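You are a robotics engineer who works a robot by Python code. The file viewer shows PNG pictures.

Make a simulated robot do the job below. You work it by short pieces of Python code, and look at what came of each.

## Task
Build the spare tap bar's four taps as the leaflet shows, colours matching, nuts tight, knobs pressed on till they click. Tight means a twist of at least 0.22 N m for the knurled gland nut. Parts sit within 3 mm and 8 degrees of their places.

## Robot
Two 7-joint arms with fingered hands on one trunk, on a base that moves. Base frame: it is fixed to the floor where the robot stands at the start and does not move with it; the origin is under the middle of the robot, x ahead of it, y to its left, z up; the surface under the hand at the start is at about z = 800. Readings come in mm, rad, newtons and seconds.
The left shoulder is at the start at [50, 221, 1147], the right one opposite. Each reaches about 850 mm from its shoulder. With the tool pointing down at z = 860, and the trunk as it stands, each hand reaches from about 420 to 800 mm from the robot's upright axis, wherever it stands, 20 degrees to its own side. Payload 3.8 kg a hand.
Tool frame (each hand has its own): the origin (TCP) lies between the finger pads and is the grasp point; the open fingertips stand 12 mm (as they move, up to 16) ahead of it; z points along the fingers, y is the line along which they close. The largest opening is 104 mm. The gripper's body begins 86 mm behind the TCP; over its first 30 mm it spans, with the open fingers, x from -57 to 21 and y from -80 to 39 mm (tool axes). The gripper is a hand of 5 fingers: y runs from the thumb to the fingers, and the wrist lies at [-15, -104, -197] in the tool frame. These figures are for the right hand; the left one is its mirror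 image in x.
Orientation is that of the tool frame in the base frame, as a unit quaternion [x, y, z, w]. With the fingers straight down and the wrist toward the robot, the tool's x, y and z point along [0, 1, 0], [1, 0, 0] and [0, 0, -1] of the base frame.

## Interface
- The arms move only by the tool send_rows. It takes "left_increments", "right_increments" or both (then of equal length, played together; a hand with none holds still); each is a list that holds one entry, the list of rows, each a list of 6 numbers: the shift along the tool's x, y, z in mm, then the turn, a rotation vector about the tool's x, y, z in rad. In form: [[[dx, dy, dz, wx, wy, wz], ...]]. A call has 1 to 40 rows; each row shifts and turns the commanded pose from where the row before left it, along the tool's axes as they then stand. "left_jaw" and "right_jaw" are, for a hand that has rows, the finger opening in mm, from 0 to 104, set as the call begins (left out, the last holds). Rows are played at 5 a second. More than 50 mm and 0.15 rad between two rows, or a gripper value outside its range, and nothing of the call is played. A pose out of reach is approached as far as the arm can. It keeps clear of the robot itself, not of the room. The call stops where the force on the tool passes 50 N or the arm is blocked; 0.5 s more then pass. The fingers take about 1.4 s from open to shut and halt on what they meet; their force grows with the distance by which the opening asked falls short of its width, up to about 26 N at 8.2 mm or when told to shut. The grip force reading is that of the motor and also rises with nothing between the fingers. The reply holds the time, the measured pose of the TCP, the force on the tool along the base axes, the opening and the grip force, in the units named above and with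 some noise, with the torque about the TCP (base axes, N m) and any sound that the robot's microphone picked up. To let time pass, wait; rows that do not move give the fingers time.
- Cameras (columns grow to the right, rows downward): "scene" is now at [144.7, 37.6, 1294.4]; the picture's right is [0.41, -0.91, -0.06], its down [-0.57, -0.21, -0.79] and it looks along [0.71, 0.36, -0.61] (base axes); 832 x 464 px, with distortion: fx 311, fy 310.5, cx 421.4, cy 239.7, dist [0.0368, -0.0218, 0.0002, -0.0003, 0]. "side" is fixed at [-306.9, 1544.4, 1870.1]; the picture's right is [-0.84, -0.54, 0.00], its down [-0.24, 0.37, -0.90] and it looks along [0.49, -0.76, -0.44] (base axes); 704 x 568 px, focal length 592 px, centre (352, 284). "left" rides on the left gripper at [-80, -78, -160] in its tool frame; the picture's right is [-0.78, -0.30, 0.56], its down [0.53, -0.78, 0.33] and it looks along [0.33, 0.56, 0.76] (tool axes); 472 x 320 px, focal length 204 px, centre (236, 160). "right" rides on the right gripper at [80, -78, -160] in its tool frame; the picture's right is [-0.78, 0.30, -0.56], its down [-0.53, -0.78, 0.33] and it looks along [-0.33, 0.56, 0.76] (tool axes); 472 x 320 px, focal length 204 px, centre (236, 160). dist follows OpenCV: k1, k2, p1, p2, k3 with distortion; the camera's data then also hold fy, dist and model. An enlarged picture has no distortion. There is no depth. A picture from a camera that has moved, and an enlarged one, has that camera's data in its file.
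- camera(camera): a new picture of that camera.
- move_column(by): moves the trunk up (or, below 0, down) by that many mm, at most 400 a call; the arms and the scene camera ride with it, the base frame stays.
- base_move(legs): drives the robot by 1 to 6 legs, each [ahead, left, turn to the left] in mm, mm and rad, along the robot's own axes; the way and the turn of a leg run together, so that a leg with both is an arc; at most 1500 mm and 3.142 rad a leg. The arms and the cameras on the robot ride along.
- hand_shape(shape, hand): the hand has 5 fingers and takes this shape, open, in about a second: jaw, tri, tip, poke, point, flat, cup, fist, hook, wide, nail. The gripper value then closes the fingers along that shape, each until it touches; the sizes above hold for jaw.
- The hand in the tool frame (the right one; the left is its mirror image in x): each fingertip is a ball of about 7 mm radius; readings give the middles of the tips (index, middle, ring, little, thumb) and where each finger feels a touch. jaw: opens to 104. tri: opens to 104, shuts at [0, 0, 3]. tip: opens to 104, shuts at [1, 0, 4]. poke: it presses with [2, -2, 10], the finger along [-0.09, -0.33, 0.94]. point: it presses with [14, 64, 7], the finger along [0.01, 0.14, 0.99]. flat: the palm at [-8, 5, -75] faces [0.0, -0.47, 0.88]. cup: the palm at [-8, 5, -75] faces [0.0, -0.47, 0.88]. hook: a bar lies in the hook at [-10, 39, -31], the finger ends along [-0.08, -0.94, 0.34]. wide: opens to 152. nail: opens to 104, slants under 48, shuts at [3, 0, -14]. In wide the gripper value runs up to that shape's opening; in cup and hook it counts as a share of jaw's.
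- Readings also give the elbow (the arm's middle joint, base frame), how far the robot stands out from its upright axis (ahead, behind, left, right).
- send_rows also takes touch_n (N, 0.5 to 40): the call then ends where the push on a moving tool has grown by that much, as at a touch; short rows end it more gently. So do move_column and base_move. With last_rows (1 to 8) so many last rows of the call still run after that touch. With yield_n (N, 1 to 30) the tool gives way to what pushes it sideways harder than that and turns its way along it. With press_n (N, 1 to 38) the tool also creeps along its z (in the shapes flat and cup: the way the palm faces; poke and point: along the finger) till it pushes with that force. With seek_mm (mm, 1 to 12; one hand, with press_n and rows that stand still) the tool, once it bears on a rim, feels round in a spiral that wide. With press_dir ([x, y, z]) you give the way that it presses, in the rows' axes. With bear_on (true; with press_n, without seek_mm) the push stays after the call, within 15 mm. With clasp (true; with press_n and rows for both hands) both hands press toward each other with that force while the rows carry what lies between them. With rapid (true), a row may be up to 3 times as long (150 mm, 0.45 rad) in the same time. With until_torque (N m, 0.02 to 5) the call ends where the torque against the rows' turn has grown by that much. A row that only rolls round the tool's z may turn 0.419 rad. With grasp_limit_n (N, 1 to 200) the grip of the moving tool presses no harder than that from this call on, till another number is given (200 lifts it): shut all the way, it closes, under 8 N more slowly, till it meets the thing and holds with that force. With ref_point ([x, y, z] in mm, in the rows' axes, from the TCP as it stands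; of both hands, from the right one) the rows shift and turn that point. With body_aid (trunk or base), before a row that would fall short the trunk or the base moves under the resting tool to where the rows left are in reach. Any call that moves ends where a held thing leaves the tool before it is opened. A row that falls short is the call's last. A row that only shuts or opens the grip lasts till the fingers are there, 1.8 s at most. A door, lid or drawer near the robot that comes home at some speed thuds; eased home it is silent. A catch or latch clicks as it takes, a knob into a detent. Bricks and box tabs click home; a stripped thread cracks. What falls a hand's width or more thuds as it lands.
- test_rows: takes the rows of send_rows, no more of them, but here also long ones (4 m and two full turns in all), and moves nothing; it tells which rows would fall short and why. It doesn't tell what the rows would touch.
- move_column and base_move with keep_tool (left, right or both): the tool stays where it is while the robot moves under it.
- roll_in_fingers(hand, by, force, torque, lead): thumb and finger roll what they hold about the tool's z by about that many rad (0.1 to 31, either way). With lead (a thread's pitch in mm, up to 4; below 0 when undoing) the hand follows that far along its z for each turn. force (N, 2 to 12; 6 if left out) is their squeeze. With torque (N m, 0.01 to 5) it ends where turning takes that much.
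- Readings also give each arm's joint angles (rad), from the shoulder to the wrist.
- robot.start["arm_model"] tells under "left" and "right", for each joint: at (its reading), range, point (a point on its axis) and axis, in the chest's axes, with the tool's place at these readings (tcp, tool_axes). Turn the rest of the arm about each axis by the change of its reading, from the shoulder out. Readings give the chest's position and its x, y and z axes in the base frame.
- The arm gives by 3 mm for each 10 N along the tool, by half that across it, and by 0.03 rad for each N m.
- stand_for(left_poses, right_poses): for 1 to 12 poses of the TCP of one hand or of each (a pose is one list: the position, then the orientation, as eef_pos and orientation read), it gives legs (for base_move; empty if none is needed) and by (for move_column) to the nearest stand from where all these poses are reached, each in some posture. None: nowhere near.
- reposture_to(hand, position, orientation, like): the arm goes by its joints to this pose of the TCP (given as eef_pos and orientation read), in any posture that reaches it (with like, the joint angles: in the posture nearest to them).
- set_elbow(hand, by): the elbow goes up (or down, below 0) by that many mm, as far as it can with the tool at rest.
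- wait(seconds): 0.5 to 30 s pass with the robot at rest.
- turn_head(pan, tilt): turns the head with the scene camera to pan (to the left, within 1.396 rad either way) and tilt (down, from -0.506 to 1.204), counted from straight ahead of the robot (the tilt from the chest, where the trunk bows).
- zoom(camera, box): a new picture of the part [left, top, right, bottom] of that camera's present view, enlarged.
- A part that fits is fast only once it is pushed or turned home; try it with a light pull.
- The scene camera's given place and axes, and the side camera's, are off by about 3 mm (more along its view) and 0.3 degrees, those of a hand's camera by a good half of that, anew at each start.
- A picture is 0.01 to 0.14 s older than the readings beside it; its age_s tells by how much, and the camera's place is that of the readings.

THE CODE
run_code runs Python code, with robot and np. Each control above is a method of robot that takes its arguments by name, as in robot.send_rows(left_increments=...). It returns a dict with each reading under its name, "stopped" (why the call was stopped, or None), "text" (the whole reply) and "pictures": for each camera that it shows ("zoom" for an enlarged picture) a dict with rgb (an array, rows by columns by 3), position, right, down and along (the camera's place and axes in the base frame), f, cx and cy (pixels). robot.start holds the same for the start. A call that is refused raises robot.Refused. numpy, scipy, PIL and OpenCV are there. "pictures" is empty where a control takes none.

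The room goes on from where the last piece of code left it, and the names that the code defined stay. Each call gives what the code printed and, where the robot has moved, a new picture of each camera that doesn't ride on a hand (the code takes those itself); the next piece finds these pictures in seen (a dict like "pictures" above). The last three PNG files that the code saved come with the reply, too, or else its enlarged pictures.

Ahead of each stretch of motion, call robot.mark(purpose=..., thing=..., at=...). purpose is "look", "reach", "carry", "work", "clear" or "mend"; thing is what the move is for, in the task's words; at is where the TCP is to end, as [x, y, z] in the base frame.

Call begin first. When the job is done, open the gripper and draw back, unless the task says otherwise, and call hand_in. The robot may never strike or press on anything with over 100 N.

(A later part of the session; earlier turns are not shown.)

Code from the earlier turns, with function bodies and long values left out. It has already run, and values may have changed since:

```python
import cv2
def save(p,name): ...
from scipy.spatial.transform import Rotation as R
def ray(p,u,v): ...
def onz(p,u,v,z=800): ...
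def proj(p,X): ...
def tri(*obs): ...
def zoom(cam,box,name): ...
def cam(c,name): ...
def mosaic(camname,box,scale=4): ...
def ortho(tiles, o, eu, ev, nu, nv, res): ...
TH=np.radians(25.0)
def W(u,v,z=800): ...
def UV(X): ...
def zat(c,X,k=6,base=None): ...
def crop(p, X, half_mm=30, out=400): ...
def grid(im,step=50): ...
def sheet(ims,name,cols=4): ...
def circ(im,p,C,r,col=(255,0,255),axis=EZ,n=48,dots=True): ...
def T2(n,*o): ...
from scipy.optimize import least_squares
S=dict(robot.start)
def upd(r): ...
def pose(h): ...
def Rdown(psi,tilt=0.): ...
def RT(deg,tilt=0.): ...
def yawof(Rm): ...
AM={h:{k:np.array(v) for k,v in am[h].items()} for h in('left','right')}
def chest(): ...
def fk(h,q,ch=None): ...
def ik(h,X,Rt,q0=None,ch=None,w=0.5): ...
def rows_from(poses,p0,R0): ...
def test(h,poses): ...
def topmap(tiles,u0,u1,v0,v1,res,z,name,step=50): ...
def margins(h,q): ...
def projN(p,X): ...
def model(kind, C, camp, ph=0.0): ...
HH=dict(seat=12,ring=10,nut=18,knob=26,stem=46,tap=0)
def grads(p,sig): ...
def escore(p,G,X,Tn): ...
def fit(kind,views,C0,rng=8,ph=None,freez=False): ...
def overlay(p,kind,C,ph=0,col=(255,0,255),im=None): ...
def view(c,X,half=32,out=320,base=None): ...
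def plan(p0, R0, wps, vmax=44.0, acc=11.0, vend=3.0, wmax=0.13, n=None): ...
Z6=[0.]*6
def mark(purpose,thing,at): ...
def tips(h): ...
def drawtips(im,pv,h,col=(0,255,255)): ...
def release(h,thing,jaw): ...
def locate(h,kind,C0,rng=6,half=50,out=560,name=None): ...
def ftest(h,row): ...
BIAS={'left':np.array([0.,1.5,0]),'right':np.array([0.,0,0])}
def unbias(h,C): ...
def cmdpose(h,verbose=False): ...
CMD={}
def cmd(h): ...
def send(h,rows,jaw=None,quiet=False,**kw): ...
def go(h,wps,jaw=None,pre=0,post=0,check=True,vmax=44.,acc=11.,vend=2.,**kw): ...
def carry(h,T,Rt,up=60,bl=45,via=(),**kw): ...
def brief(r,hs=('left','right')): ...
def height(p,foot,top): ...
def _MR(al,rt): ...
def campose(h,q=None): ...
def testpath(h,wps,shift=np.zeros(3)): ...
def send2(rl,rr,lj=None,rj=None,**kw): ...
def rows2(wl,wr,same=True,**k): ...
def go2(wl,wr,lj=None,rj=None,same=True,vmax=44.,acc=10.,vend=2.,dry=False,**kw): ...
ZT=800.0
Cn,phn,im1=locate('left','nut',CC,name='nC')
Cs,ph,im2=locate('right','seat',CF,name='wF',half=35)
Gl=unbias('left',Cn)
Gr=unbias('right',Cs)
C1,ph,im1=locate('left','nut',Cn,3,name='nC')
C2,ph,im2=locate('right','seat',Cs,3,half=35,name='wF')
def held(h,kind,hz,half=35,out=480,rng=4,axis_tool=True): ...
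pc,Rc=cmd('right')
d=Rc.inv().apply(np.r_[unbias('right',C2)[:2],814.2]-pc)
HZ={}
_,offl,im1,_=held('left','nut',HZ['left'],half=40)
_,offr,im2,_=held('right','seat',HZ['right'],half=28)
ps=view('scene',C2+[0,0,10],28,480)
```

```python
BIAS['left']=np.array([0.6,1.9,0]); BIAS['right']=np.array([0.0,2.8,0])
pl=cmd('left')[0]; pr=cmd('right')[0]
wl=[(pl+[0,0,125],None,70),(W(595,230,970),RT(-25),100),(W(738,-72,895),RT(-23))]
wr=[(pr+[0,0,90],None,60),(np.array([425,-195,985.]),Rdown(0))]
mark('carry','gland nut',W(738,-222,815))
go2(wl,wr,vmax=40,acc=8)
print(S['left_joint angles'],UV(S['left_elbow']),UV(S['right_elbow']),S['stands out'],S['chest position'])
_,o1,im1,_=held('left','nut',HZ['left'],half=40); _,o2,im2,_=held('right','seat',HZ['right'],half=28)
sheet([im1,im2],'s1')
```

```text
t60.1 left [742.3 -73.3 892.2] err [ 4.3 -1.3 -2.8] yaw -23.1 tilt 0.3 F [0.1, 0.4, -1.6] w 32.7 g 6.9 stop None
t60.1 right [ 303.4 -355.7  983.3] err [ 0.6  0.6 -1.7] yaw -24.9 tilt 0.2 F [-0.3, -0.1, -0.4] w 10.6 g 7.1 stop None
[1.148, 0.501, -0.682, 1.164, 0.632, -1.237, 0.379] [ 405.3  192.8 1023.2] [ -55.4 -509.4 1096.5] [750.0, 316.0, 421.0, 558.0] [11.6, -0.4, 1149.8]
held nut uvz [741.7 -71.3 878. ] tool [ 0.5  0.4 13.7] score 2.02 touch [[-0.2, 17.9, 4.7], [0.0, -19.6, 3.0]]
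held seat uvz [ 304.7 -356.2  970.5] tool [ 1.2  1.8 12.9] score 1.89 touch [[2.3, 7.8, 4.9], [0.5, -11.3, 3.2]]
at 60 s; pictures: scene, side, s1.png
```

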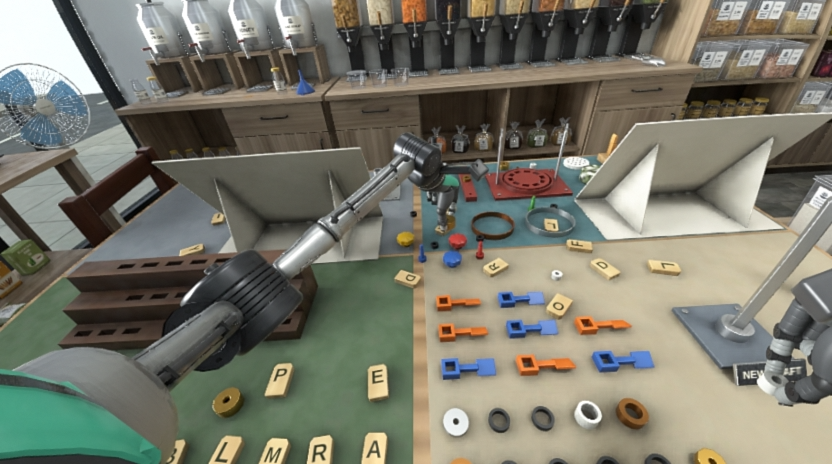

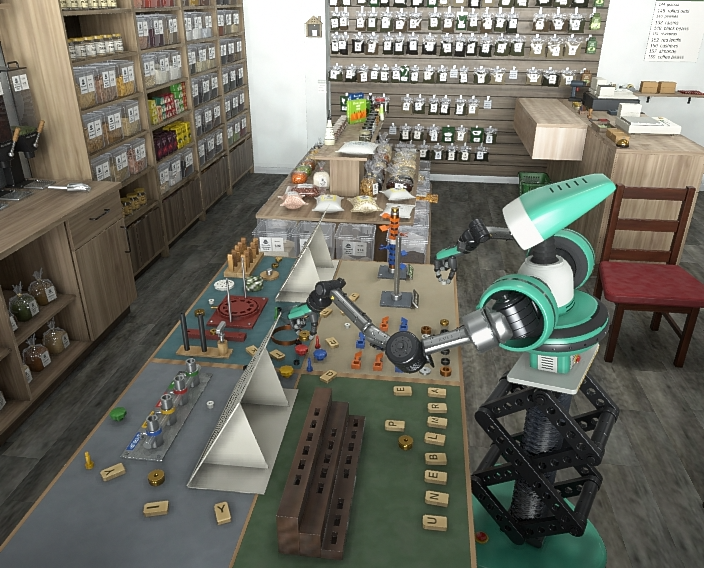

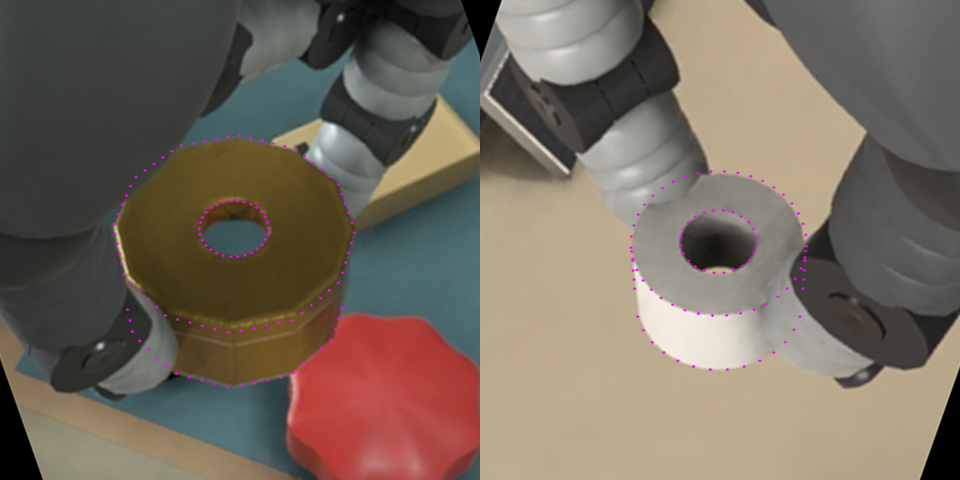

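```python
def base(): return np.array(S['robot x, y, heading'],float)
def drive(goals,**kw):
    # goals: (u, v, heading in degrees in the table frame); straight legs with the turn run in
    x,y,a=base(); legs=[]
    for u,v,hd in goals:
        G=W(u,v,0); b=TH+np.radians(hd); dth=b-a
        d=R.from_euler('z',-a).apply(G-[x,y,0])[:2]
        if abs(dth)>1e-4:
            s_,c_=np.sin(dth)/dth,(1-np.cos(dth))/dth
            d=np.linalg.solve([[s_,-c_],[c_,s_]],d) if ARC else d
        legs.append([float(d[0]),float(d[1]),float(dth)]); x,y,a=G[0],G[1],b
    print('legs',np.round(legs,2).tolist())
    r=upd(robot.base_move(legs=legs,**kw)); CMD.clear(); b=base()
    print('base',UV([b[0],b[1],0])[:2],round(np.degrees(b[2]-TH),2)); brief(r); return r
ARC=True
b=base(); u0,v0,_=UV([b[0],b[1],0])
drive([(u0,v0-150,-25)])
T=W(738,-222,ZT+HZ['left']+0.6)
go('left',[(T+[0,0,45],RT(-23),25),(T,None)],vmax=25,acc=7,vend=1.2)
C,o1,im1,_=held('left','nut',HZ['left'],half=70,out=600)
ps=view('scene',T,90,600)
sheet([im1,ps['rgb']],'s1')
```

```text
legs [[63.46, -135.91, 0.0]]
base [   1.  -153.4] -24.48
t62.2 left [ 740.7 -217.9  894.2] err  yaw -22.4 tilt 0.2 F [0.6, 0.1, -0.4] w 33.4 g 6.7 stop None
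t62.2 right [ 303.9 -504.7  985. ] err  yaw -24.5 tilt 0.2 F [0.2, 0.0, 0.3] w 10.6 g 7.2 stop None
t63.9 left [ 737.1 -222.9  813.4] err [-0.9 -0.9 -0.9] yaw -22.9 tilt 0.1 F [-0.4, 0.5, -0.9] w 30.0 g 7.9 stop None
held nut uvz [ 739.1 -222.6  800.3] tool [ 0.6 -0.5 13.7] score 2.06 touch [[0.3, 16.9, 3.4], [0.2, -21.7, 2.4]]
at 64 s; pictures: scene, side, s1.png
```

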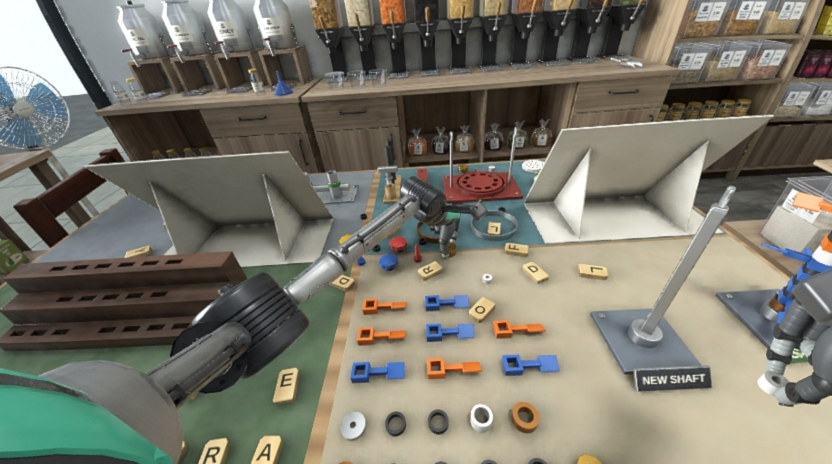

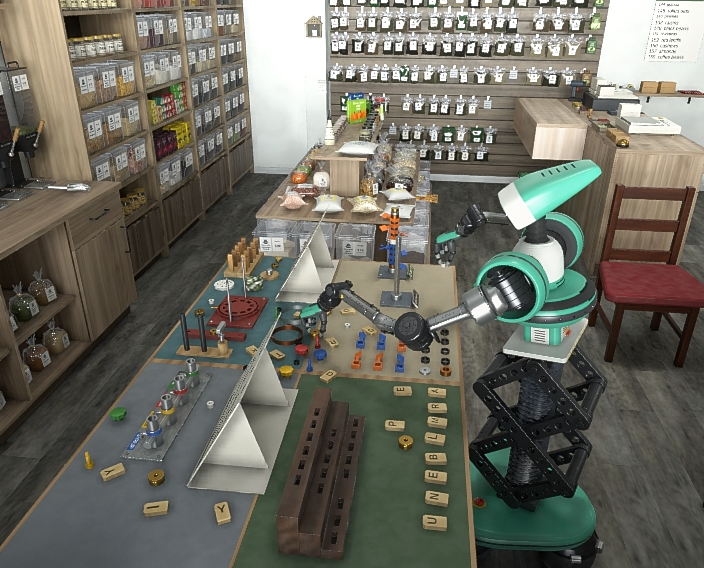

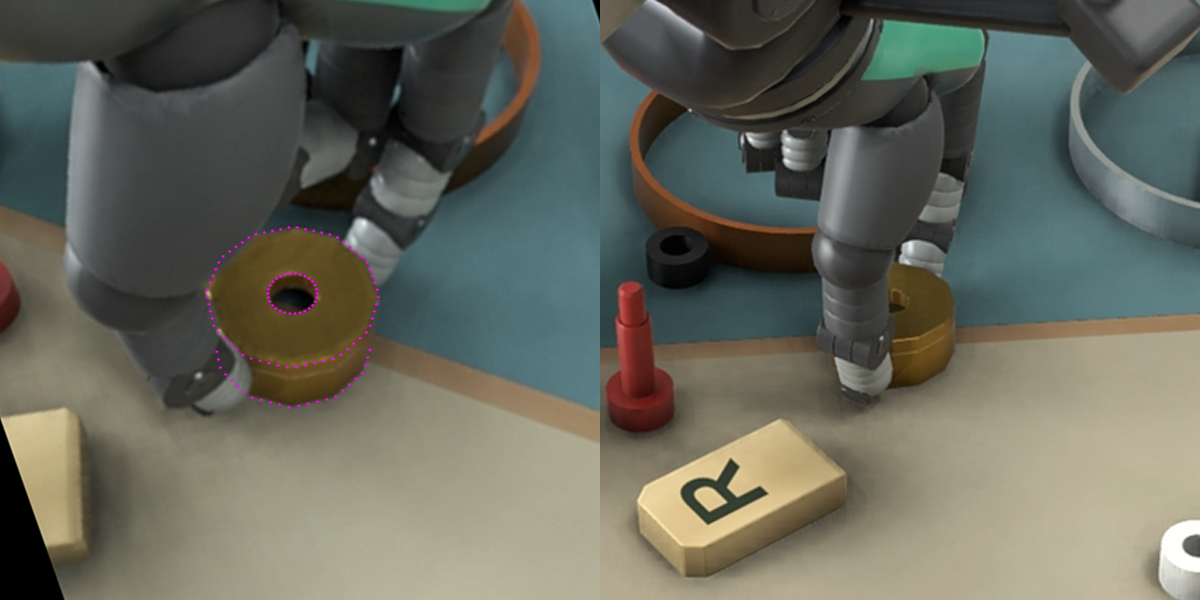

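```python
release('left','gland nut',50)
CD=W(392,298,ZT); mark('reach','gland nut',CD+[0,0,15])
p=cmd('left')[0]
go('left',[(p+[0,0,95],None,50),(W(470,170,905),RT(-16),90),(CD+[0,0,85],RT(-16),45),(CD+[0,0,38],None)],acc=9)
Cn,phn,im1=locate('left','nut',CD,name='nD')
def descend(h,C,hz,yaw=None,jaw=None,vmax=10):
    G=unbias(h,C); p,Rm=cmd(h); Rt=Rm if yaw is None else RT(yaw)
    return go(h,[(np.r_[G[:2],max(p[2]-8,G[2]+hz+1)],Rt,6),(G+[0,0,hz],Rt)],vmax=vmax,acc=3.5,vend=1.5,check=False,jaw=jaw)
def close(h,kind,n=7,half=36):
    send(h,[Z6],jaw=0,grasp_limit_n=n); HZ[h]=campose(h)[0][2]-ZT
    return held(h,kind,HZ[h],half=half)
sheet([im1],'s1'); print(S['left_joint angles'],UV(S['left_elbow']))
```

```text
t71.0 left [391.4 300.6 839.5] err [-0.6  2.6  1.5] yaw -15.9 tilt 0.1 F [0.3, 0.4, -0.4] w 50.2 g 0.1 stop None
seen nut [394.8 297.7 800. ] phase -16.9 score 2.48 vs guess [ 2.8 -0.3]
[0.499, 2.4, -1.651, 2.075, 0.97, 0.417, 0.737] [ 165.2  254.6 1326.2]
at 71 s; pictures: scene, side, s1.png
```

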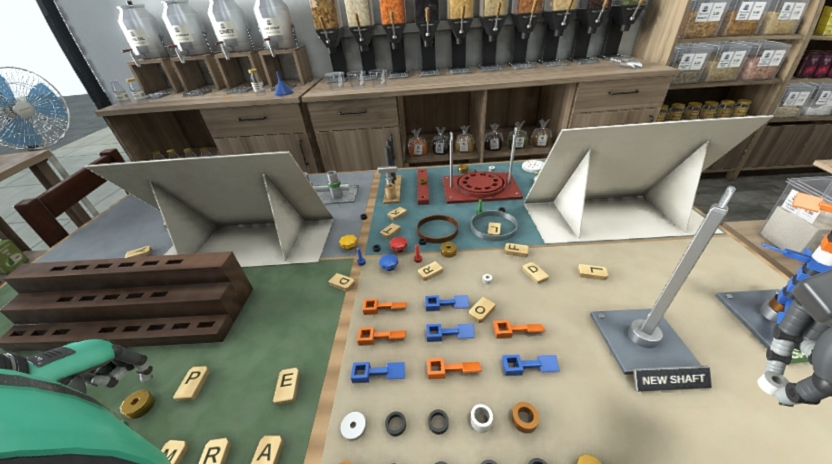

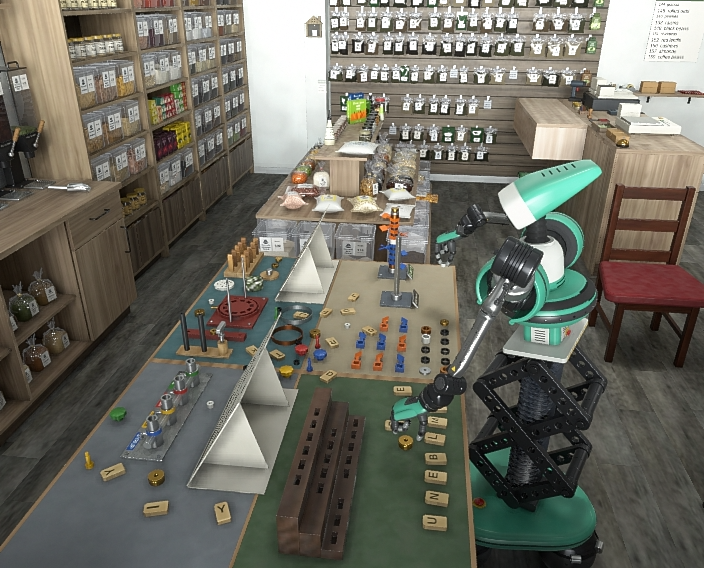

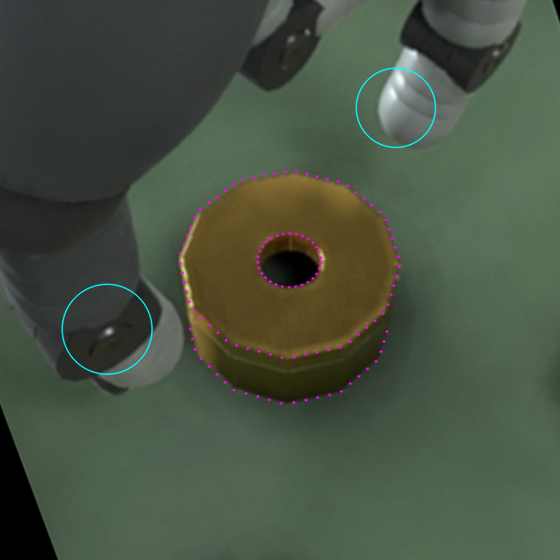

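```python
descend('left',Cn,15.5)
C,off,im1,_=close('left','nut',8,40)
if 28<S['left_grip_width']<42:
    T=W(738,-287,ZT+HZ['left']+0.6); mark('carry','gland nut',T); p=cmd('left')[0]
    go('left',[(p+[0,0,70],None,45),(W(480,170,905),RT(-16),90),(T+[0,0,72],RT(-28),45),(T,None)],acc=8,vend=1.2)
    C,off,im2,_=held('left','nut',HZ['left'],half=40)
    sheet([im1,im2],'s1')
```

```text
t72.2 left [392.4 297.7 815.9] err [-0.5  0.   0.4] yaw -15.9 tilt 0.1 F [-0.2, -0.2, -0.3] w 50.2 g 0.2 stop None
t73.8 left [392.3 297.7 815.7] err [-0.6  0.1  0.2] yaw -15.9 tilt 0.1 F [0.6, 0.5, 0.8] w 32.3 g 7.9 stop None
held nut uvz [393.5 300.1 800. ] tool [ 2.1  0.3 16. ] score 2.17 touch [[0.1, 18.0, 4.1], [-0.2, -20.0, 2.7]]
t78.2 left [ 716.7 -243.6  887.4] err  yaw -26.9 tilt 0.3 F [0.0, 0.0, -0.5] w 31.9 g 7.9 stop None
    left hand out of reach, approached as far as the arm can: row 19 (row 19: joint 1, 2 at its end (1 is at the shoulder); short by 33.0 mm and 0.017 rad)
held nut uvz [ 717.8 -242.1  870.7] tool [ 2.7  0.5 15.9] score 1.78 touch [[0.2, 17.8, 3.6], [-0.5, -20.8, 3.0]]
at 78 s; pictures: scene, side, s1.png
```

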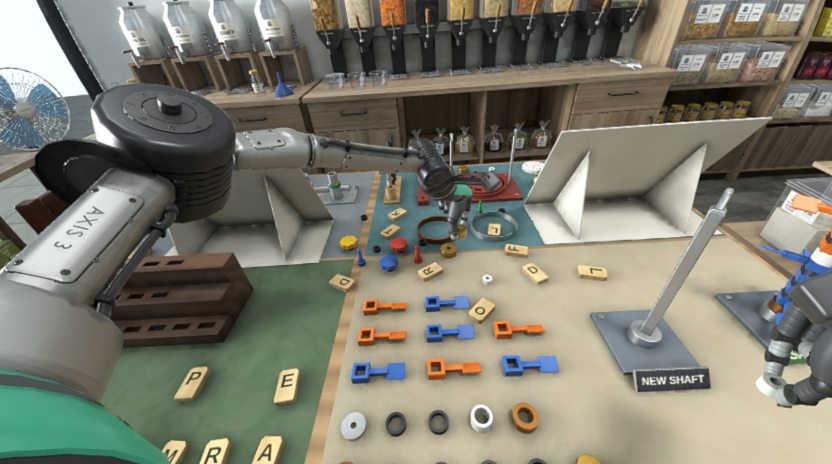

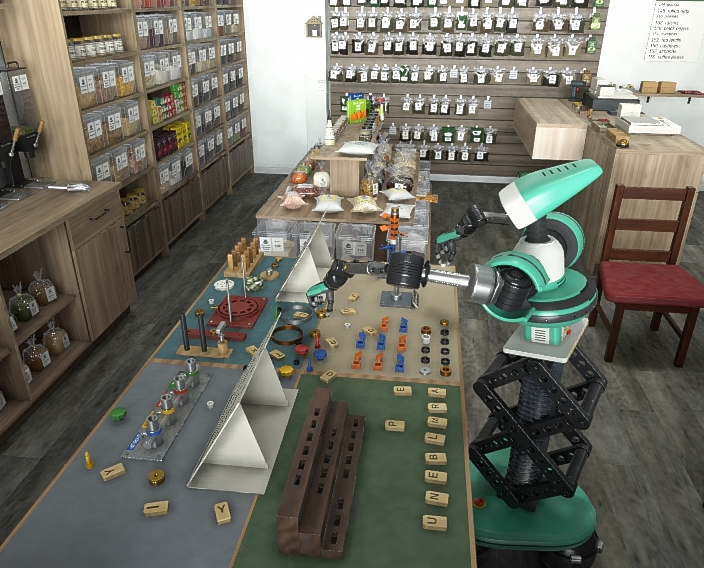

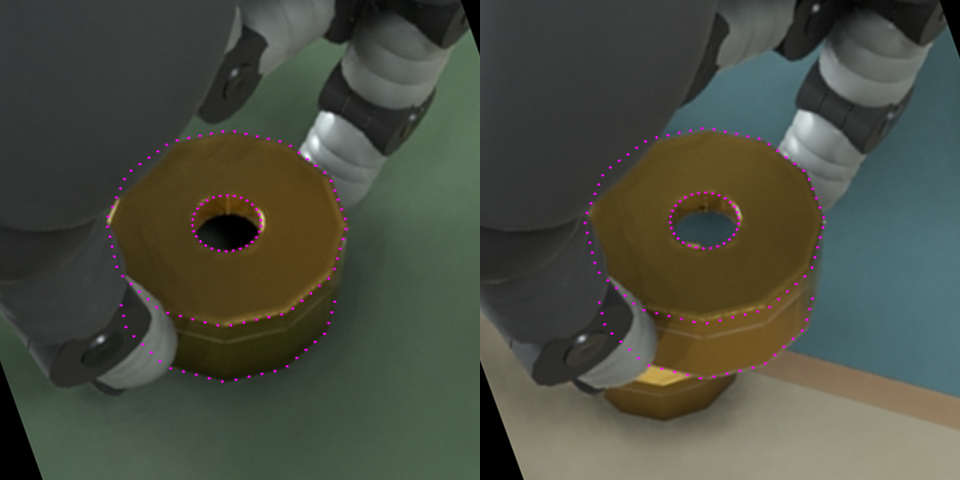

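```python
print(S['left_joint angles'],UV(S['left_elbow']))
pc,Rc=cmdpose('left',True); print(UV(pc))
print(testpath('left',[(T+[0,0,50],RT(-28),25),(T,None)]))
q=np.array(S['left_joint angles']); print(AM['left']['range'].tolist())
p,Rm=pose('left')
qn,e=ik('left',p,Rm,[1.15,0.5,-0.68,1.16,0.63,-1.24,0.38]); print(np.round(qn,2).tolist(),e,UV(fk('left',qn)[2][3]))
```

```text
[-1.169, 2.559, 0.927, 1.237, 1.503, -0.648, 0.763] [ 427.6   51.5 1199.1]
cmd-meas rot mrad [ 3.5  0.7 -0.6] pos [-1.8 -2.6  0.6]
[ 714.9 -246.2  888. ]
left hand would fall short: row 1, 2, 3, 4, 5 (row 1: joint 1, 2 at its end (1 is at the shoulder); short by 7.0 mm and 0.0 rad; another posture of the arm reaches the last pose; with body_aid the robot looks for a place from which the rows are in reach)
[[-1.15192, 2.96706], [-0.40143, 2.56563], [-2.56563, 2.56563], [0.03491, 2.51327], [-2.86234, 2.86234], [-2.00713, 2.00713], [-3.00197, 3.00197]]
[1.11, 0.49, -0.7, 1.24, 0.64, -1.23, 0.38] 6.200911163544872e-05 [ 398.9   41.7 1015.6]
at 78 s; pictures: scene, side
```

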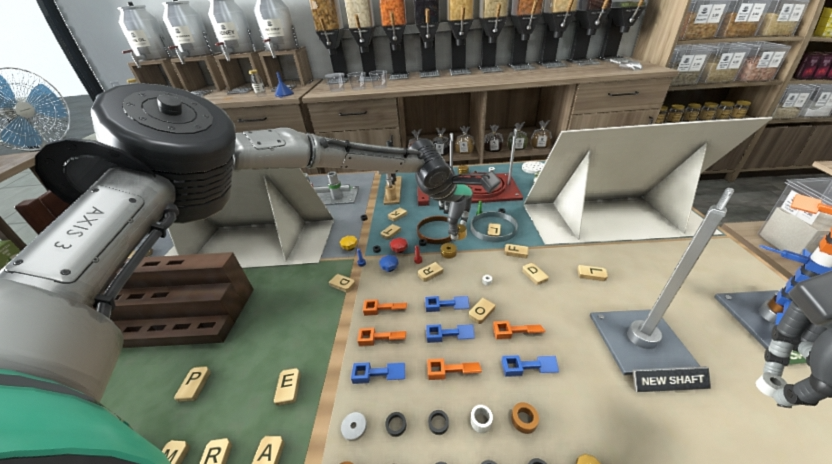

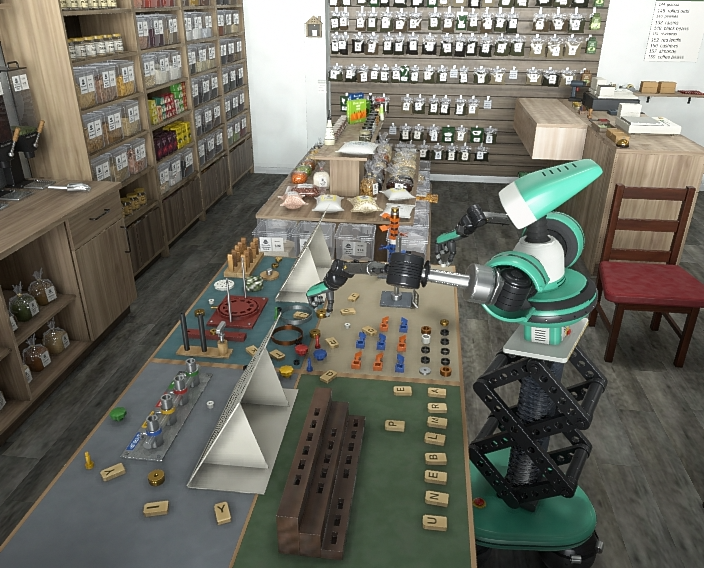

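```python
m=AM['left']; q=np.array(S['left_joint angles'])
# q2 at which axis 3 is parallel to axis 1
def ax3(q2):
    a=m['axis'][1]/np.linalg.norm(m['axis'][1]); return cv2.Rodrigues(a*(q2-m['at'][1]))[0]@m['axis'][2]
qs=np.linspace(1,2,1001); q2s=qs[np.argmax([abs(ax3(x)@m['axis'][0]) for x in qs])]; print('singular q2',q2s)
def ik_fix(h,X,Rt,q0,fix):
    m=AM[h]; Rm=Rt.as_matrix(); lo,hi=m['range'][:,0]+0.02,m['range'][:,1]-0.02; q0=np.array(q0,float)
    def f(q):
        p,Rq,_=fk(h,q); return np.r_[p-X,200*cv2.Rodrigues(Rq@Rm.T)[0].ravel(),0.2*(q-q0),[500*(q[i]-v) for i,v in fix.items()]]
    r=least_squares(f,np.clip(q0,lo+1e-3,hi-1e-3),bounds=(lo,hi),max_nfev=80); return r.x,np.linalg.norm(r.fun[:6])
for u in (500,530,560):
    for v in (-100,-60,-20,20,60):
        qq,e=ik_fix('left',W(u,v,950),RT(-25),[0,q2s,0,2,1.2,-1,0.5],{1:q2s}); print(u,v,round(e,1),np.round(qq,2).tolist())
```

```text
singular q2 1.5710000000000002
500 -100 11.5 [-1.13, 1.58, 1.26, 2.42, 1.03, -1.11, 0.98]
500 -60 11.9 [-1.13, 1.56, 1.28, 2.39, 1.09, -1.19, 0.9]
500 -20 34.3 [-1.13, 1.55, 1.31, 2.34, 1.15, -1.26, 0.81]
500 20 55.3 [-1.13, 1.53, 1.33, 2.27, 1.21, -1.32, 0.71]
500 60 74.6 [-1.13, 1.52, 1.35, 2.18, 1.28, -1.37, 0.58]
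530 -100 19.1 [-1.13, 1.58, 1.25, 2.34, 1.05, -1.04, 0.92]
530 -60 3.5 [-1.13, 1.57, 1.28, 2.3, 1.11, -1.12, 0.83]
530 -20 24.8 [-1.13, 1.55, 1.3, 2.25, 1.18, -1.18, 0.73]
530 20 44.6 [-1.13, 1.54, 1.32, 2.17, 1.24, -1.24, 0.62]
530 60 62.5 [-1.13, 1.53, 1.34, 2.08, 1.32, -1.29, 0.48]
560 -100 27.9 [-1.13, 1.59, 1.24, 2.26, 1.07, -0.97, 0.86]
560 -60 6.2 [-1.13, 1.58, 1.26, 2.22, 1.13, -1.04, 0.76]
560 -20 14.1 [-1.13, 1.56, 1.29, 2.16, 1.2, -1.1, 0.66]
560 20 32.8 [-1.13, 1.55, 1.31, 2.08, 1.28, -1.16, 0.54]
560 60 49.4 [-1.13, 1.53, 1.33, 1.98, 1.36, -1.21, 0.4]
at 78 s; pictures: none, as the robot has not moved
```

```python
A=W(547,-70,950); mark('mend','gland nut',A)
p=cmd('left')[0]
go('left',[(p+W(-25,25,35),RT(-25),30),(A,RT(-25))],acc=9)
print(S['left_joint angles'],UV(S['left_elbow']))
```

```text
t80.8 left [548.9 -72.4 948.3] err [ 1.9 -2.4 -1.7] yaw -25.0 tilt 0.3 F [0.4, -0.3, -0.5] w 31.7 g 8.4 stop None
[-0.56, 1.644, 0.693, 2.244, 1.134, -1.056, 0.85] [ 299.   271.7 1158.9]
at 81 s; pictures: scene, side
```

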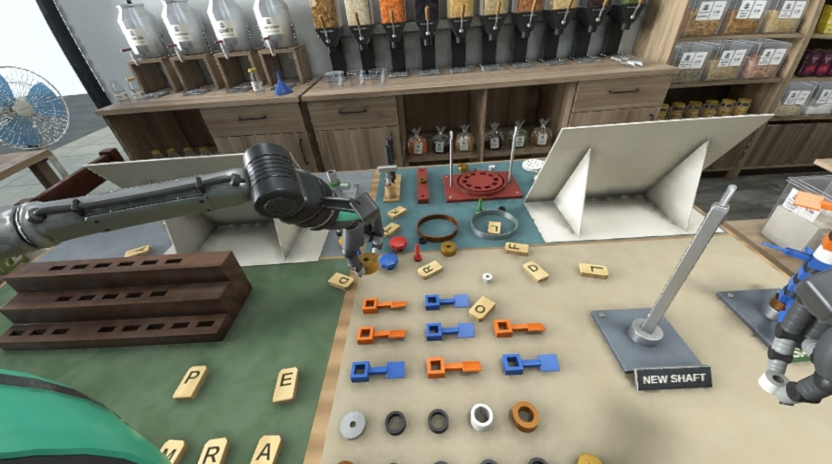

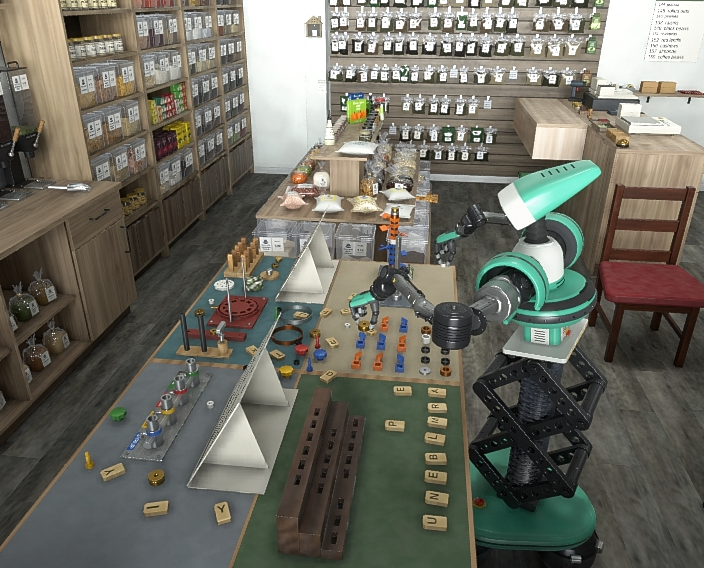

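```python
r=upd(robot.set_elbow(hand='left',by=-110)); CMD.clear(); brief(r,['left'])
print(S['left_joint angles'],UV(S['left_elbow']))
print(testpath('left',[(T+[0,0,72],RT(-28),45),(T,None)]))
```

```text
t81.8 left [549.1 -72.2 948. ] err  yaw -25.0 tilt 0.1 F [-0.4, -0.3, -1.1] w 31.7 g 8.2 stop None
    left hand out of reach, approached as far as the arm can: row 1
[-0.801, 1.635, 0.934, 2.239, 1.126, -1.072, 0.841] [ 298.   273.2 1154.6]
left hand would fall short: row 8, 9, 10, 11 (row 8: joint 1, 2 at its end (1 is at the shoulder); short by 10.0 mm and 0.0 rad; another posture of the arm reaches the last pose; with body_aid the robot looks for a place from which the rows are in reach)
at 82 s; pictures: scene, side
```

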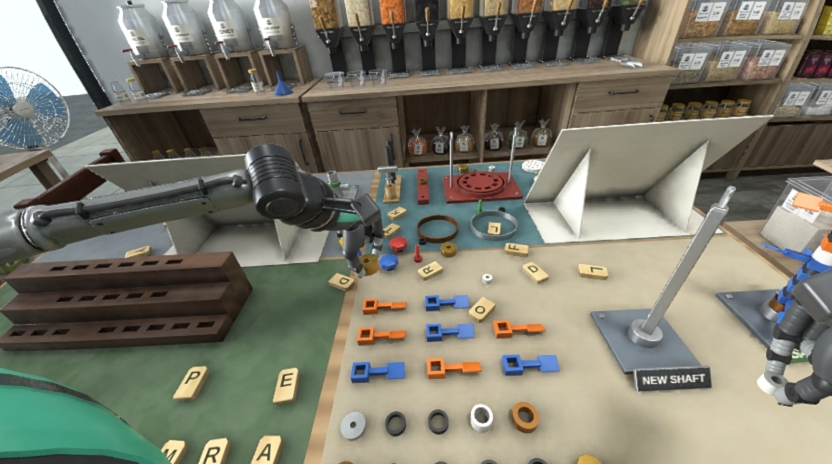

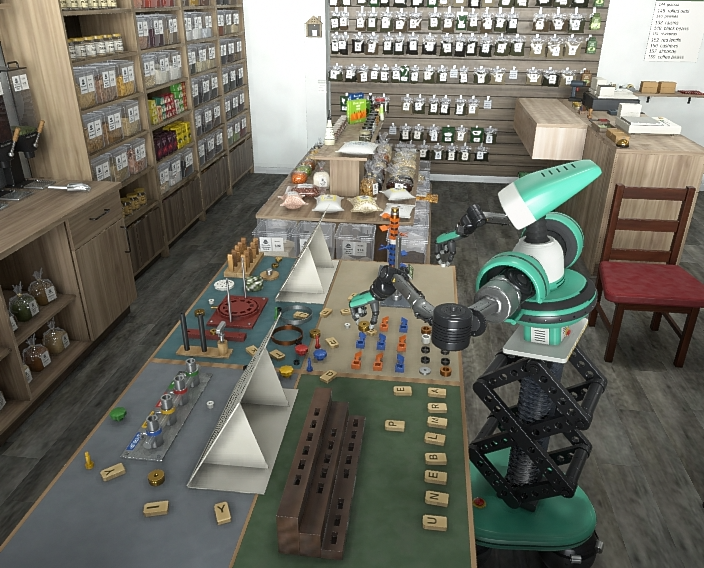

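```python
q=np.array(S['left_joint angles']); p=pose('left')[0]
for B,like in [(W(560,-85,950),[0.5,1.1,-0.4,2.2,0.9,-1.3,0.8]),(W(620,-150,945),[0.9,0.8,-0.65,1.9,0.7,-1.3,0.65]),(W(738,-287,920),[1.15,0.4,-0.7,1.0,0.63,-1.2,0.38])]:
    qn,e=ik('left',B,RT(-27),like); print(UV(B),np.round(qn,2).tolist(),round(e,2))
    for t in np.linspace(0,1,7):
        X,Rq,pts=fk('left',q+t*(qn-q)); print('   ',UV(X),'tilt',round(np.degrees(np.arccos(-Rq[2,2]))),'elbow',UV(pts[3]))
```

```text
[560. -85. 950.] [0.52, 1.2, -0.24, 2.18, 0.98, -1.36, 0.63] 0.0
    [548.2 -70.6 948.7] tilt 0 elbow [ 298.8  273.7 1155.9]
    [558.6 -41.  951.3] tilt 2 elbow [ 284.6  282.7 1143.8]
    [563.5 -23.7 950.4] tilt 2 elbow [ 275.7  287.  1125.6]
    [565.  -20.4 947.2] tilt 1 elbow [ 273.7  285.5 1104. ]
    [564.7 -31.  944.5] tilt 0 elbow [ 279.3  277.9 1082.3]
    [563.1 -53.6 944.7] tilt 1 elbow [ 292.2  264.4 1063.6]
    [560. -85. 950.] tilt 0 elbow [ 311.3  245.6 1050.9]
[ 620. -150.  945.] [0.91, 0.92, -0.58, 1.88, 0.84, -1.42, 0.57] 0.0
    [548.2 -70.6 948.7] tilt 0 elbow [ 298.8  273.7 1155.9]
    [577.5 -17.1 950.7] tilt 1 elbow [ 277.3  286.6 1133.2]
    [593.3  10.7 941.7] tilt 1 elbow [ 268.1  287.6 1099.6]
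    [603.3   6.3 927.6] tilt 3 elbow [ 274.4  275.2 1063.5]
    [611.6 -28.5 918.6] tilt 5 elbow [ 295.8  249.5 1034.1]
    [617.7 -84.9 923.3] tilt 4 elbow [ 328.4  212.8 1019.6]
    [ 620. -150.  945.] tilt 0 elbow [ 365.8  168.8 1025.5]
[ 738. -287.  920.] [1.29, 0.33, -0.73, 0.98, 0.62, -1.23, 0.33] 0.0
    [548.2 -70.6 948.7] tilt 0 elbow [ 298.8  273.7 1155.9]
    [626.5  41.6 952.9] tilt 5 elbow [ 262.8  291.8 1110. ]
    [662.3 102.1 909.6] tilt 8 elbow [ 255.3  278.6 1046. ]
    [687.6  74.3 847.5] tilt 14 elbow [280.3 232.6 989.6]
    [712.9 -30.9 815.1] tilt 17 elbow [328.  160.1 964.8]
    [ 730.7 -167.5  839.9] tilt 13 elbow [379.1  73.5 984.9]
    [ 738. -287.  920.] tilt 0 elbow [ 411.1  -12.5 1047.8]
at 82 s; pictures: none, as the robot has not moved
```

```python
B=W(562,-87,950)
r=upd(robot.reposture_to(hand='left',position=B.tolist(),orientation=RT(-27).as_quat().tolist(),like=[0.55,1.15,-0.3,2.18,0.97,-1.37,0.63])); CMD.clear(); brief(r,['left'])
print(S['left_joint angles'],UV(S['left_elbow']))
if S['left_joint angles'][1]<1.45 and S['left_grip_width']>25:
    mark('carry','gland nut',T)
    go('left',[(T+[0,0,85],RT(-28),60),(T,None)],acc=8,vend=1.2)
    C,off,im2,_=held('left','nut',HZ['left'],half=40)
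    ps=view('scene',T,45,480)
    sheet([im2,ps['rgb']],'s1')
```

```text
t84.6 left [563.1 -87.7 950.5] err  yaw -26.8 tilt 0.3 F [-0.3, 0.6, -1.0] w 32.0 g 7.6 stop None
[0.536, 1.189, -0.257, 2.171, 0.979, -1.374, 0.628] [ 315.   238.4 1050. ]
t87.6 left [ 738.3 -285.3  816.1] err [ 0.3  1.7 -0.5] yaw -28.2 tilt 0.1 F [0.0, 0.5, 0.1] w 32.1 g 8.1 stop None
held nut uvz [ 740.3 -283.3  800.2] tool [ 3.4  1.1 16. ] score 1.92 touch [[0.9, 18.3, 3.6], [0.3, -19.0, 3.3]]
at 88 s; pictures: scene, side, s1.png
```

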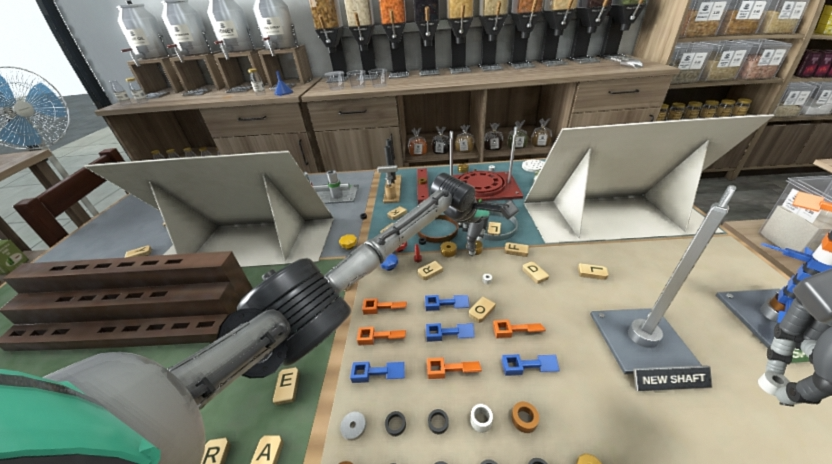

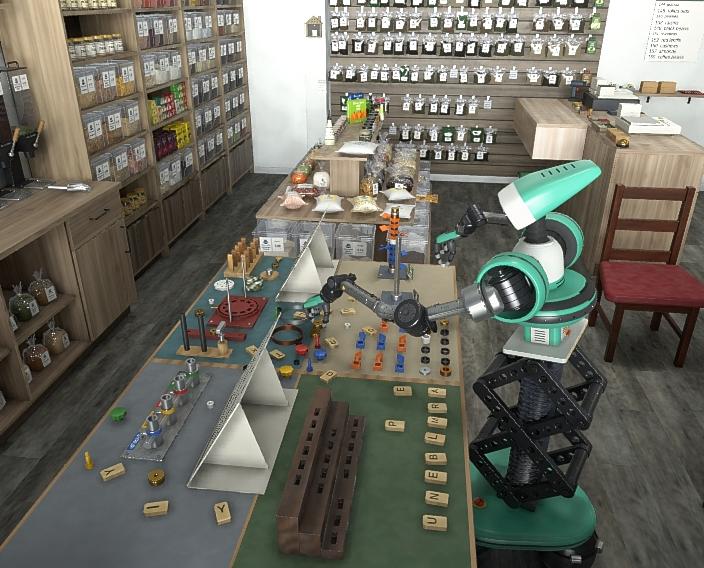

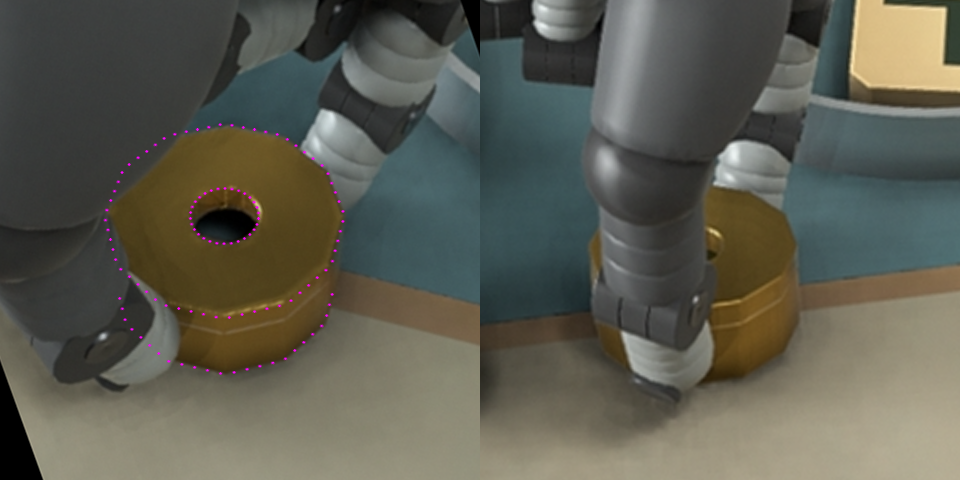

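```python
release('left','gland nut',50)
CE=W(635,-298,ZT); mark('reach','white seat',CE+[0,0,14])
p=cmd('left')[0]
go('left',[(p+[0,0,48],None,22),(CE+[0,0,60],RT(-33),20),(CE+[0,0,32],None)],acc=8)
Cs,ph,im1=locate('left','seat',CE,name='wE',half=35)
descend('left',Cs,14.3,jaw=36,vmax=8)
C1,ph,im2=locate('left','seat',Cs,3,name='wE',half=35); p,Rm=campose('left'); print('tool',Rm.inv().apply(C1-p),S['left_fingertips'][0],S['left_fingertips'][4])
sheet([im1,im2],'s1')
```

```text
t91.5 left [ 635.1 -297.7  832.3] err [0.1 0.3 0.3] yaw -32.7 tilt 0.1 F [0.1, 0.2, 0.0] w 48.5 g 0.0 stop None
seen seat [ 634.9 -298.6  800. ] phase -22.9 score 2.92 vs guess [-0.1 -0.6]
t92.7 left [ 633.1 -298.4  812.8] err [ 0.1 -0.3 -1.5] yaw -32.7 tilt 0.1 F [-0.8, 0.5, -0.1] w 33.4 g 0.1 stop None
seen seat [ 635.2 -297.1  800. ] phase -24.2 score 3.06 vs guess [0.3 1.6]
tool [ 2.3  0.2 13.4] [-0.6, 24.6, 3.4] [-0.2, -25.9, 2.8]
at 93 s; pictures: scene, side, s1.png
```

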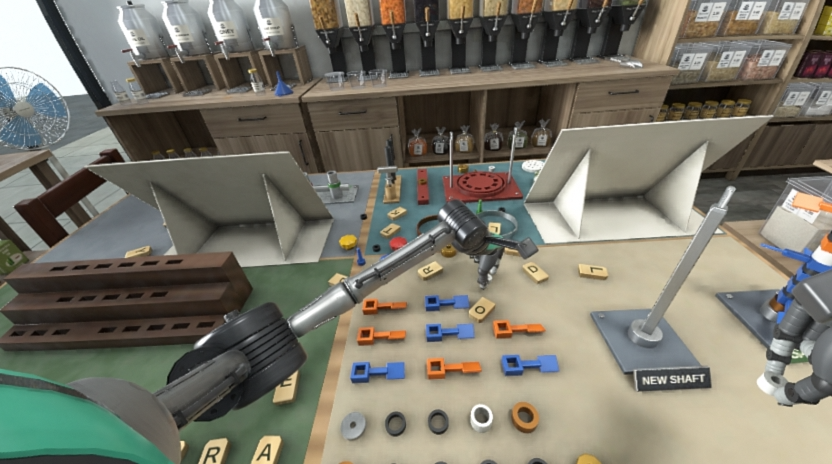

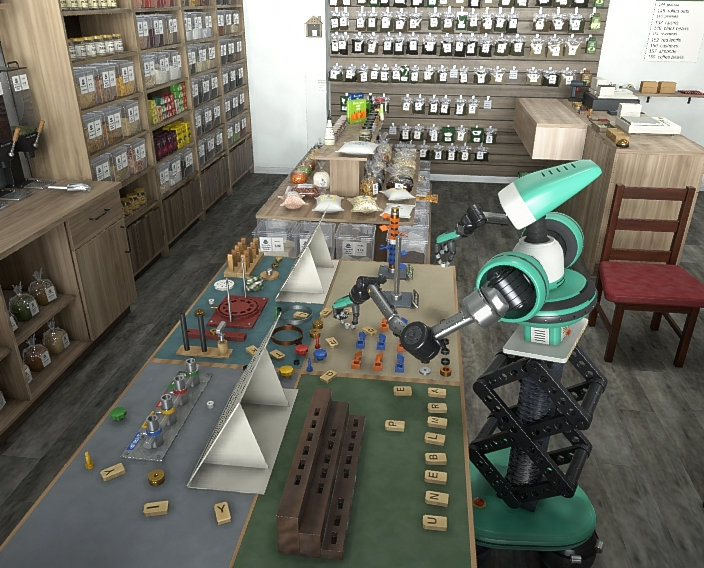

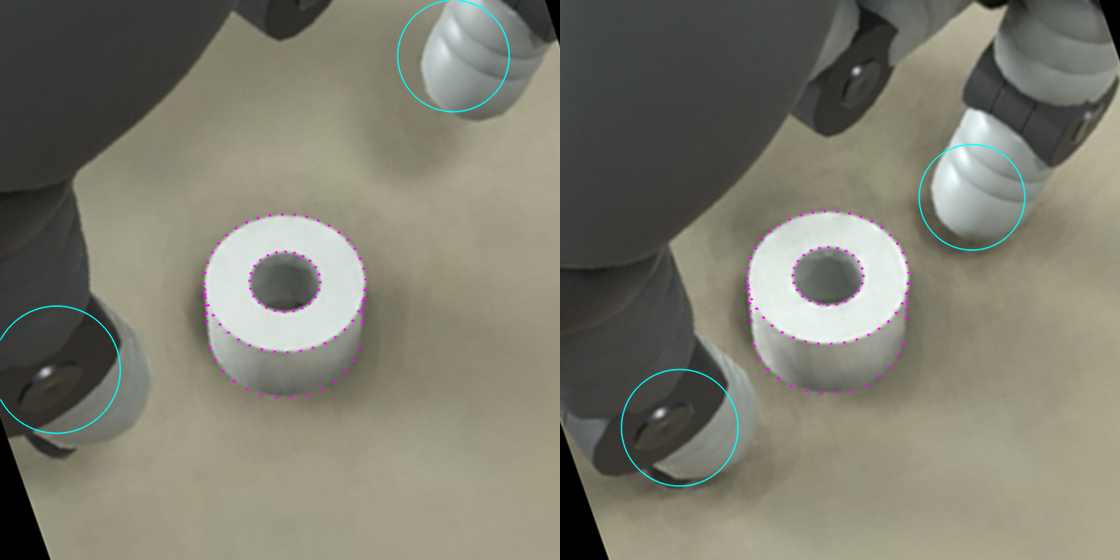

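```python
PX={'left':np.array([-0.3,-0.4]),'right':np.array([0.2,-0.6])}   # where the pinch's middle is in the tool frame
def intool(h,kind,C0,rng=3,half=35,out=480):
    q=robot.camera(camera=h)['pictures'][h]; p,Rm=campose(h,q)
    pv=view(h,np.array(C0)+[0,0,HH[kind]/2+4],half,out,base=q); C,ph,s_=fit(kind,[pv],C0,rng)
    t=Rm.inv().apply(C-p); return t,C,overlay(pv,kind,C,ph),s_
def pinch(h,kind,C0,n=7,half=32,hz=None):
    t,C,im0,s_=intool(h,kind,C0,half=half); d=t[:2]-BIAS[h][:2]-PX[h]
    dz=0. if hz is None else float(np.clip(t[2]-hz,-2,2))
    print('before',t,'score',round(s_,2),'corr',d,round(dz,1))
    if np.linalg.norm(d)>5: sheet([im0],'s1'); raise RuntimeError('far off')
    rows=[[float(d[0]),float(d[1]),dz,0,0,0]]+[Z6]*5 if (abs(d[0])>0.5 or abs(d[1])>1.0 or abs(dz)>0.6) else [Z6]
    send(h,rows,jaw=0,grasp_limit_n=n)
    if S[h+'_grasp_force']<0.6*n: send(h,[Z6],jaw=0,grasp_limit_n=n)
    HZ[h]=(campose(h)[0][2]+pose(h)[0][2])/2-C0[2]
    C,off,im,_=held(h,kind,HZ[h],half=half); return off,im0,im
off,im0,im1=pinch('left','seat',C1,6,28,hz=13.8)
sheet([im0,im1],'s1')
```

```text
before [ 2.3  0.2 13.4] score 3.1 corr [ 2.  -1.3] -0.4
t94.4 left [ 632.8 -296.7  814.9] err [-0.2 -1.   0.2] yaw -32.7 tilt 0.1 F [-1.1, 0.3, -0.1] w 15.0 g 6.1 stop None
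held seat uvz [ 633.6 -294.4  799.7] tool [ 2.2  0.7 14.6] score 2.51 touch [[0.8, 9.0, 4.4], [0.3, -10.7, 2.3]]
at 94 s; pictures: scene, side, s1.png
```

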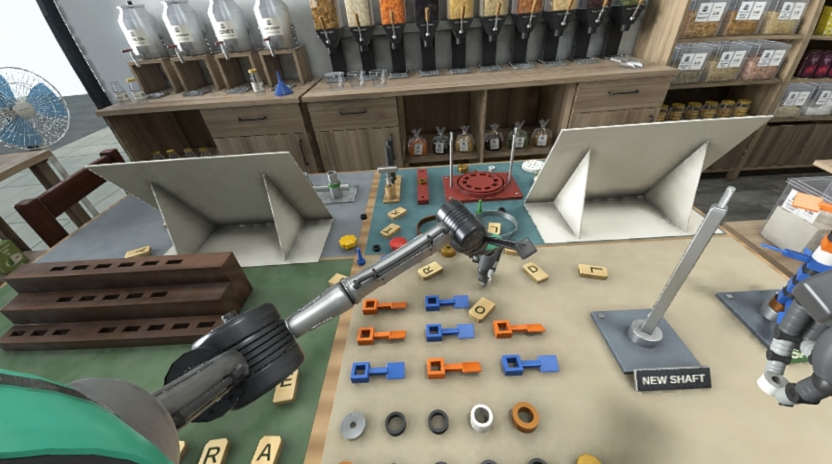

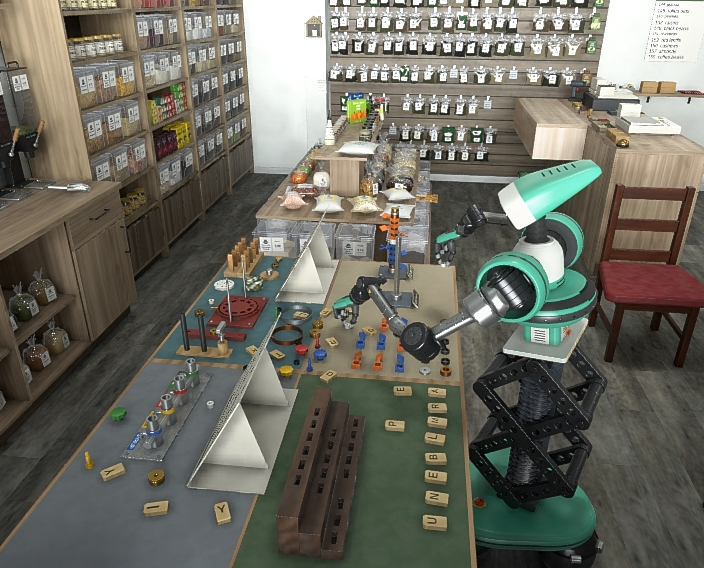

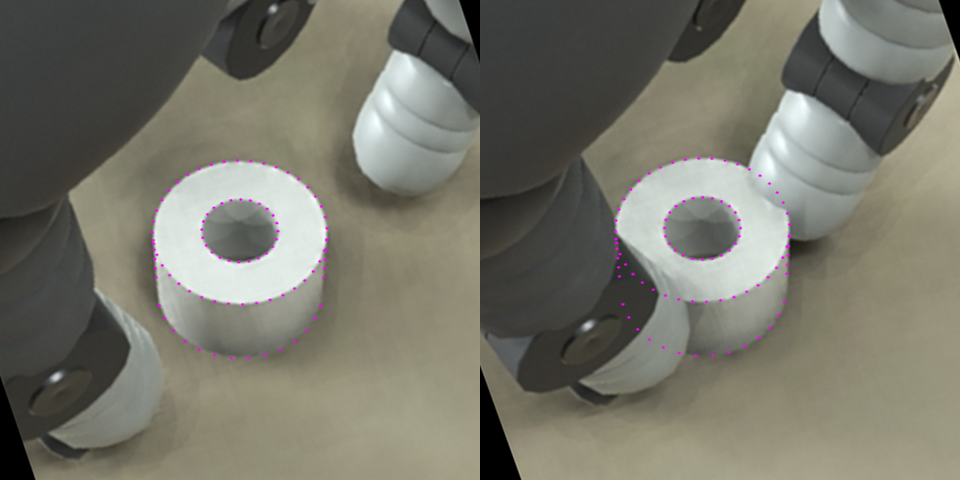

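```python
BIAS['left']=np.array([0.0,1.6,0]); BIAS['right']=np.array([-1.2,2.8,0])
def RB(x,y,z):
    b=base(); return np.array([b[0],b[1],0])+R.from_euler('z',b[2]).apply([x,y,z])
p=cmd('left')[0]; Tc=RB(450,175,990); mark('carry','white seat',Tc)
go('left',[(p+[0,0,110],None,70),(Tc,Rdown(base()[2]))],acc=8)
print(S['left_joint angles'],UV(S['left_elbow']),S['stands out'])
_,o1,im1,_=held('left','seat',HZ['left'],half=28); _,o2,im2,_=held('right','seat',HZ['right'],half=28)
print(S['left_fingertips'],S['right_fingertips'])
sheet([im1,im2],'s1')
mark('look','way round the table',Tc)
r=upd(robot.turn_head(pan=1.39,tilt=0.35)); print(S['head pan, tilt'])
```

```text
t97.4 left [ 482.6 -179.9  988.9] err [-0.4  0.5 -1.1] yaw -24.5 tilt 0.2 F [0.5, 0.1, -0.2] w 15.0 g 6.1 stop None
[0.859, 0.834, -0.513, 2.334, 0.77, -1.819, 0.887] [ 363.7  153.8 1007.9] [495.0, 378.0, 504.0, 558.0]
held seat uvz [ 485.2 -178.5  973.5] tool [ 2.4  0.8 14.6] score 2.34 touch [[0.8, 9.1, 4.3], [-0.3, -11.7, 3.2]]
held seat uvz [ 305.3 -503.9  971.6] tool [ 1.7  1.8 12.9] score 1.96 touch [[1.7, 8.2, 4.3], [1.4, -10.6, 3.1]]
[[-0.5, 13.5, 4.5], [8.6, -2.2, -59.1], [25.6, -4.4, -66.7], [37.0, -5.2, -70.0], [-0.2, -15.9, 3.2]] [[1.3, 11.6, 3.7], [-7.8, -2.1, -59.5], [-25.1, -4.9, -64.9], [-36.5, -4.5, -70.6], [1.5, -16.0, 2.1]]
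[1.389, 0.351]
at 99 s; pictures: scene, side, s1.png
```

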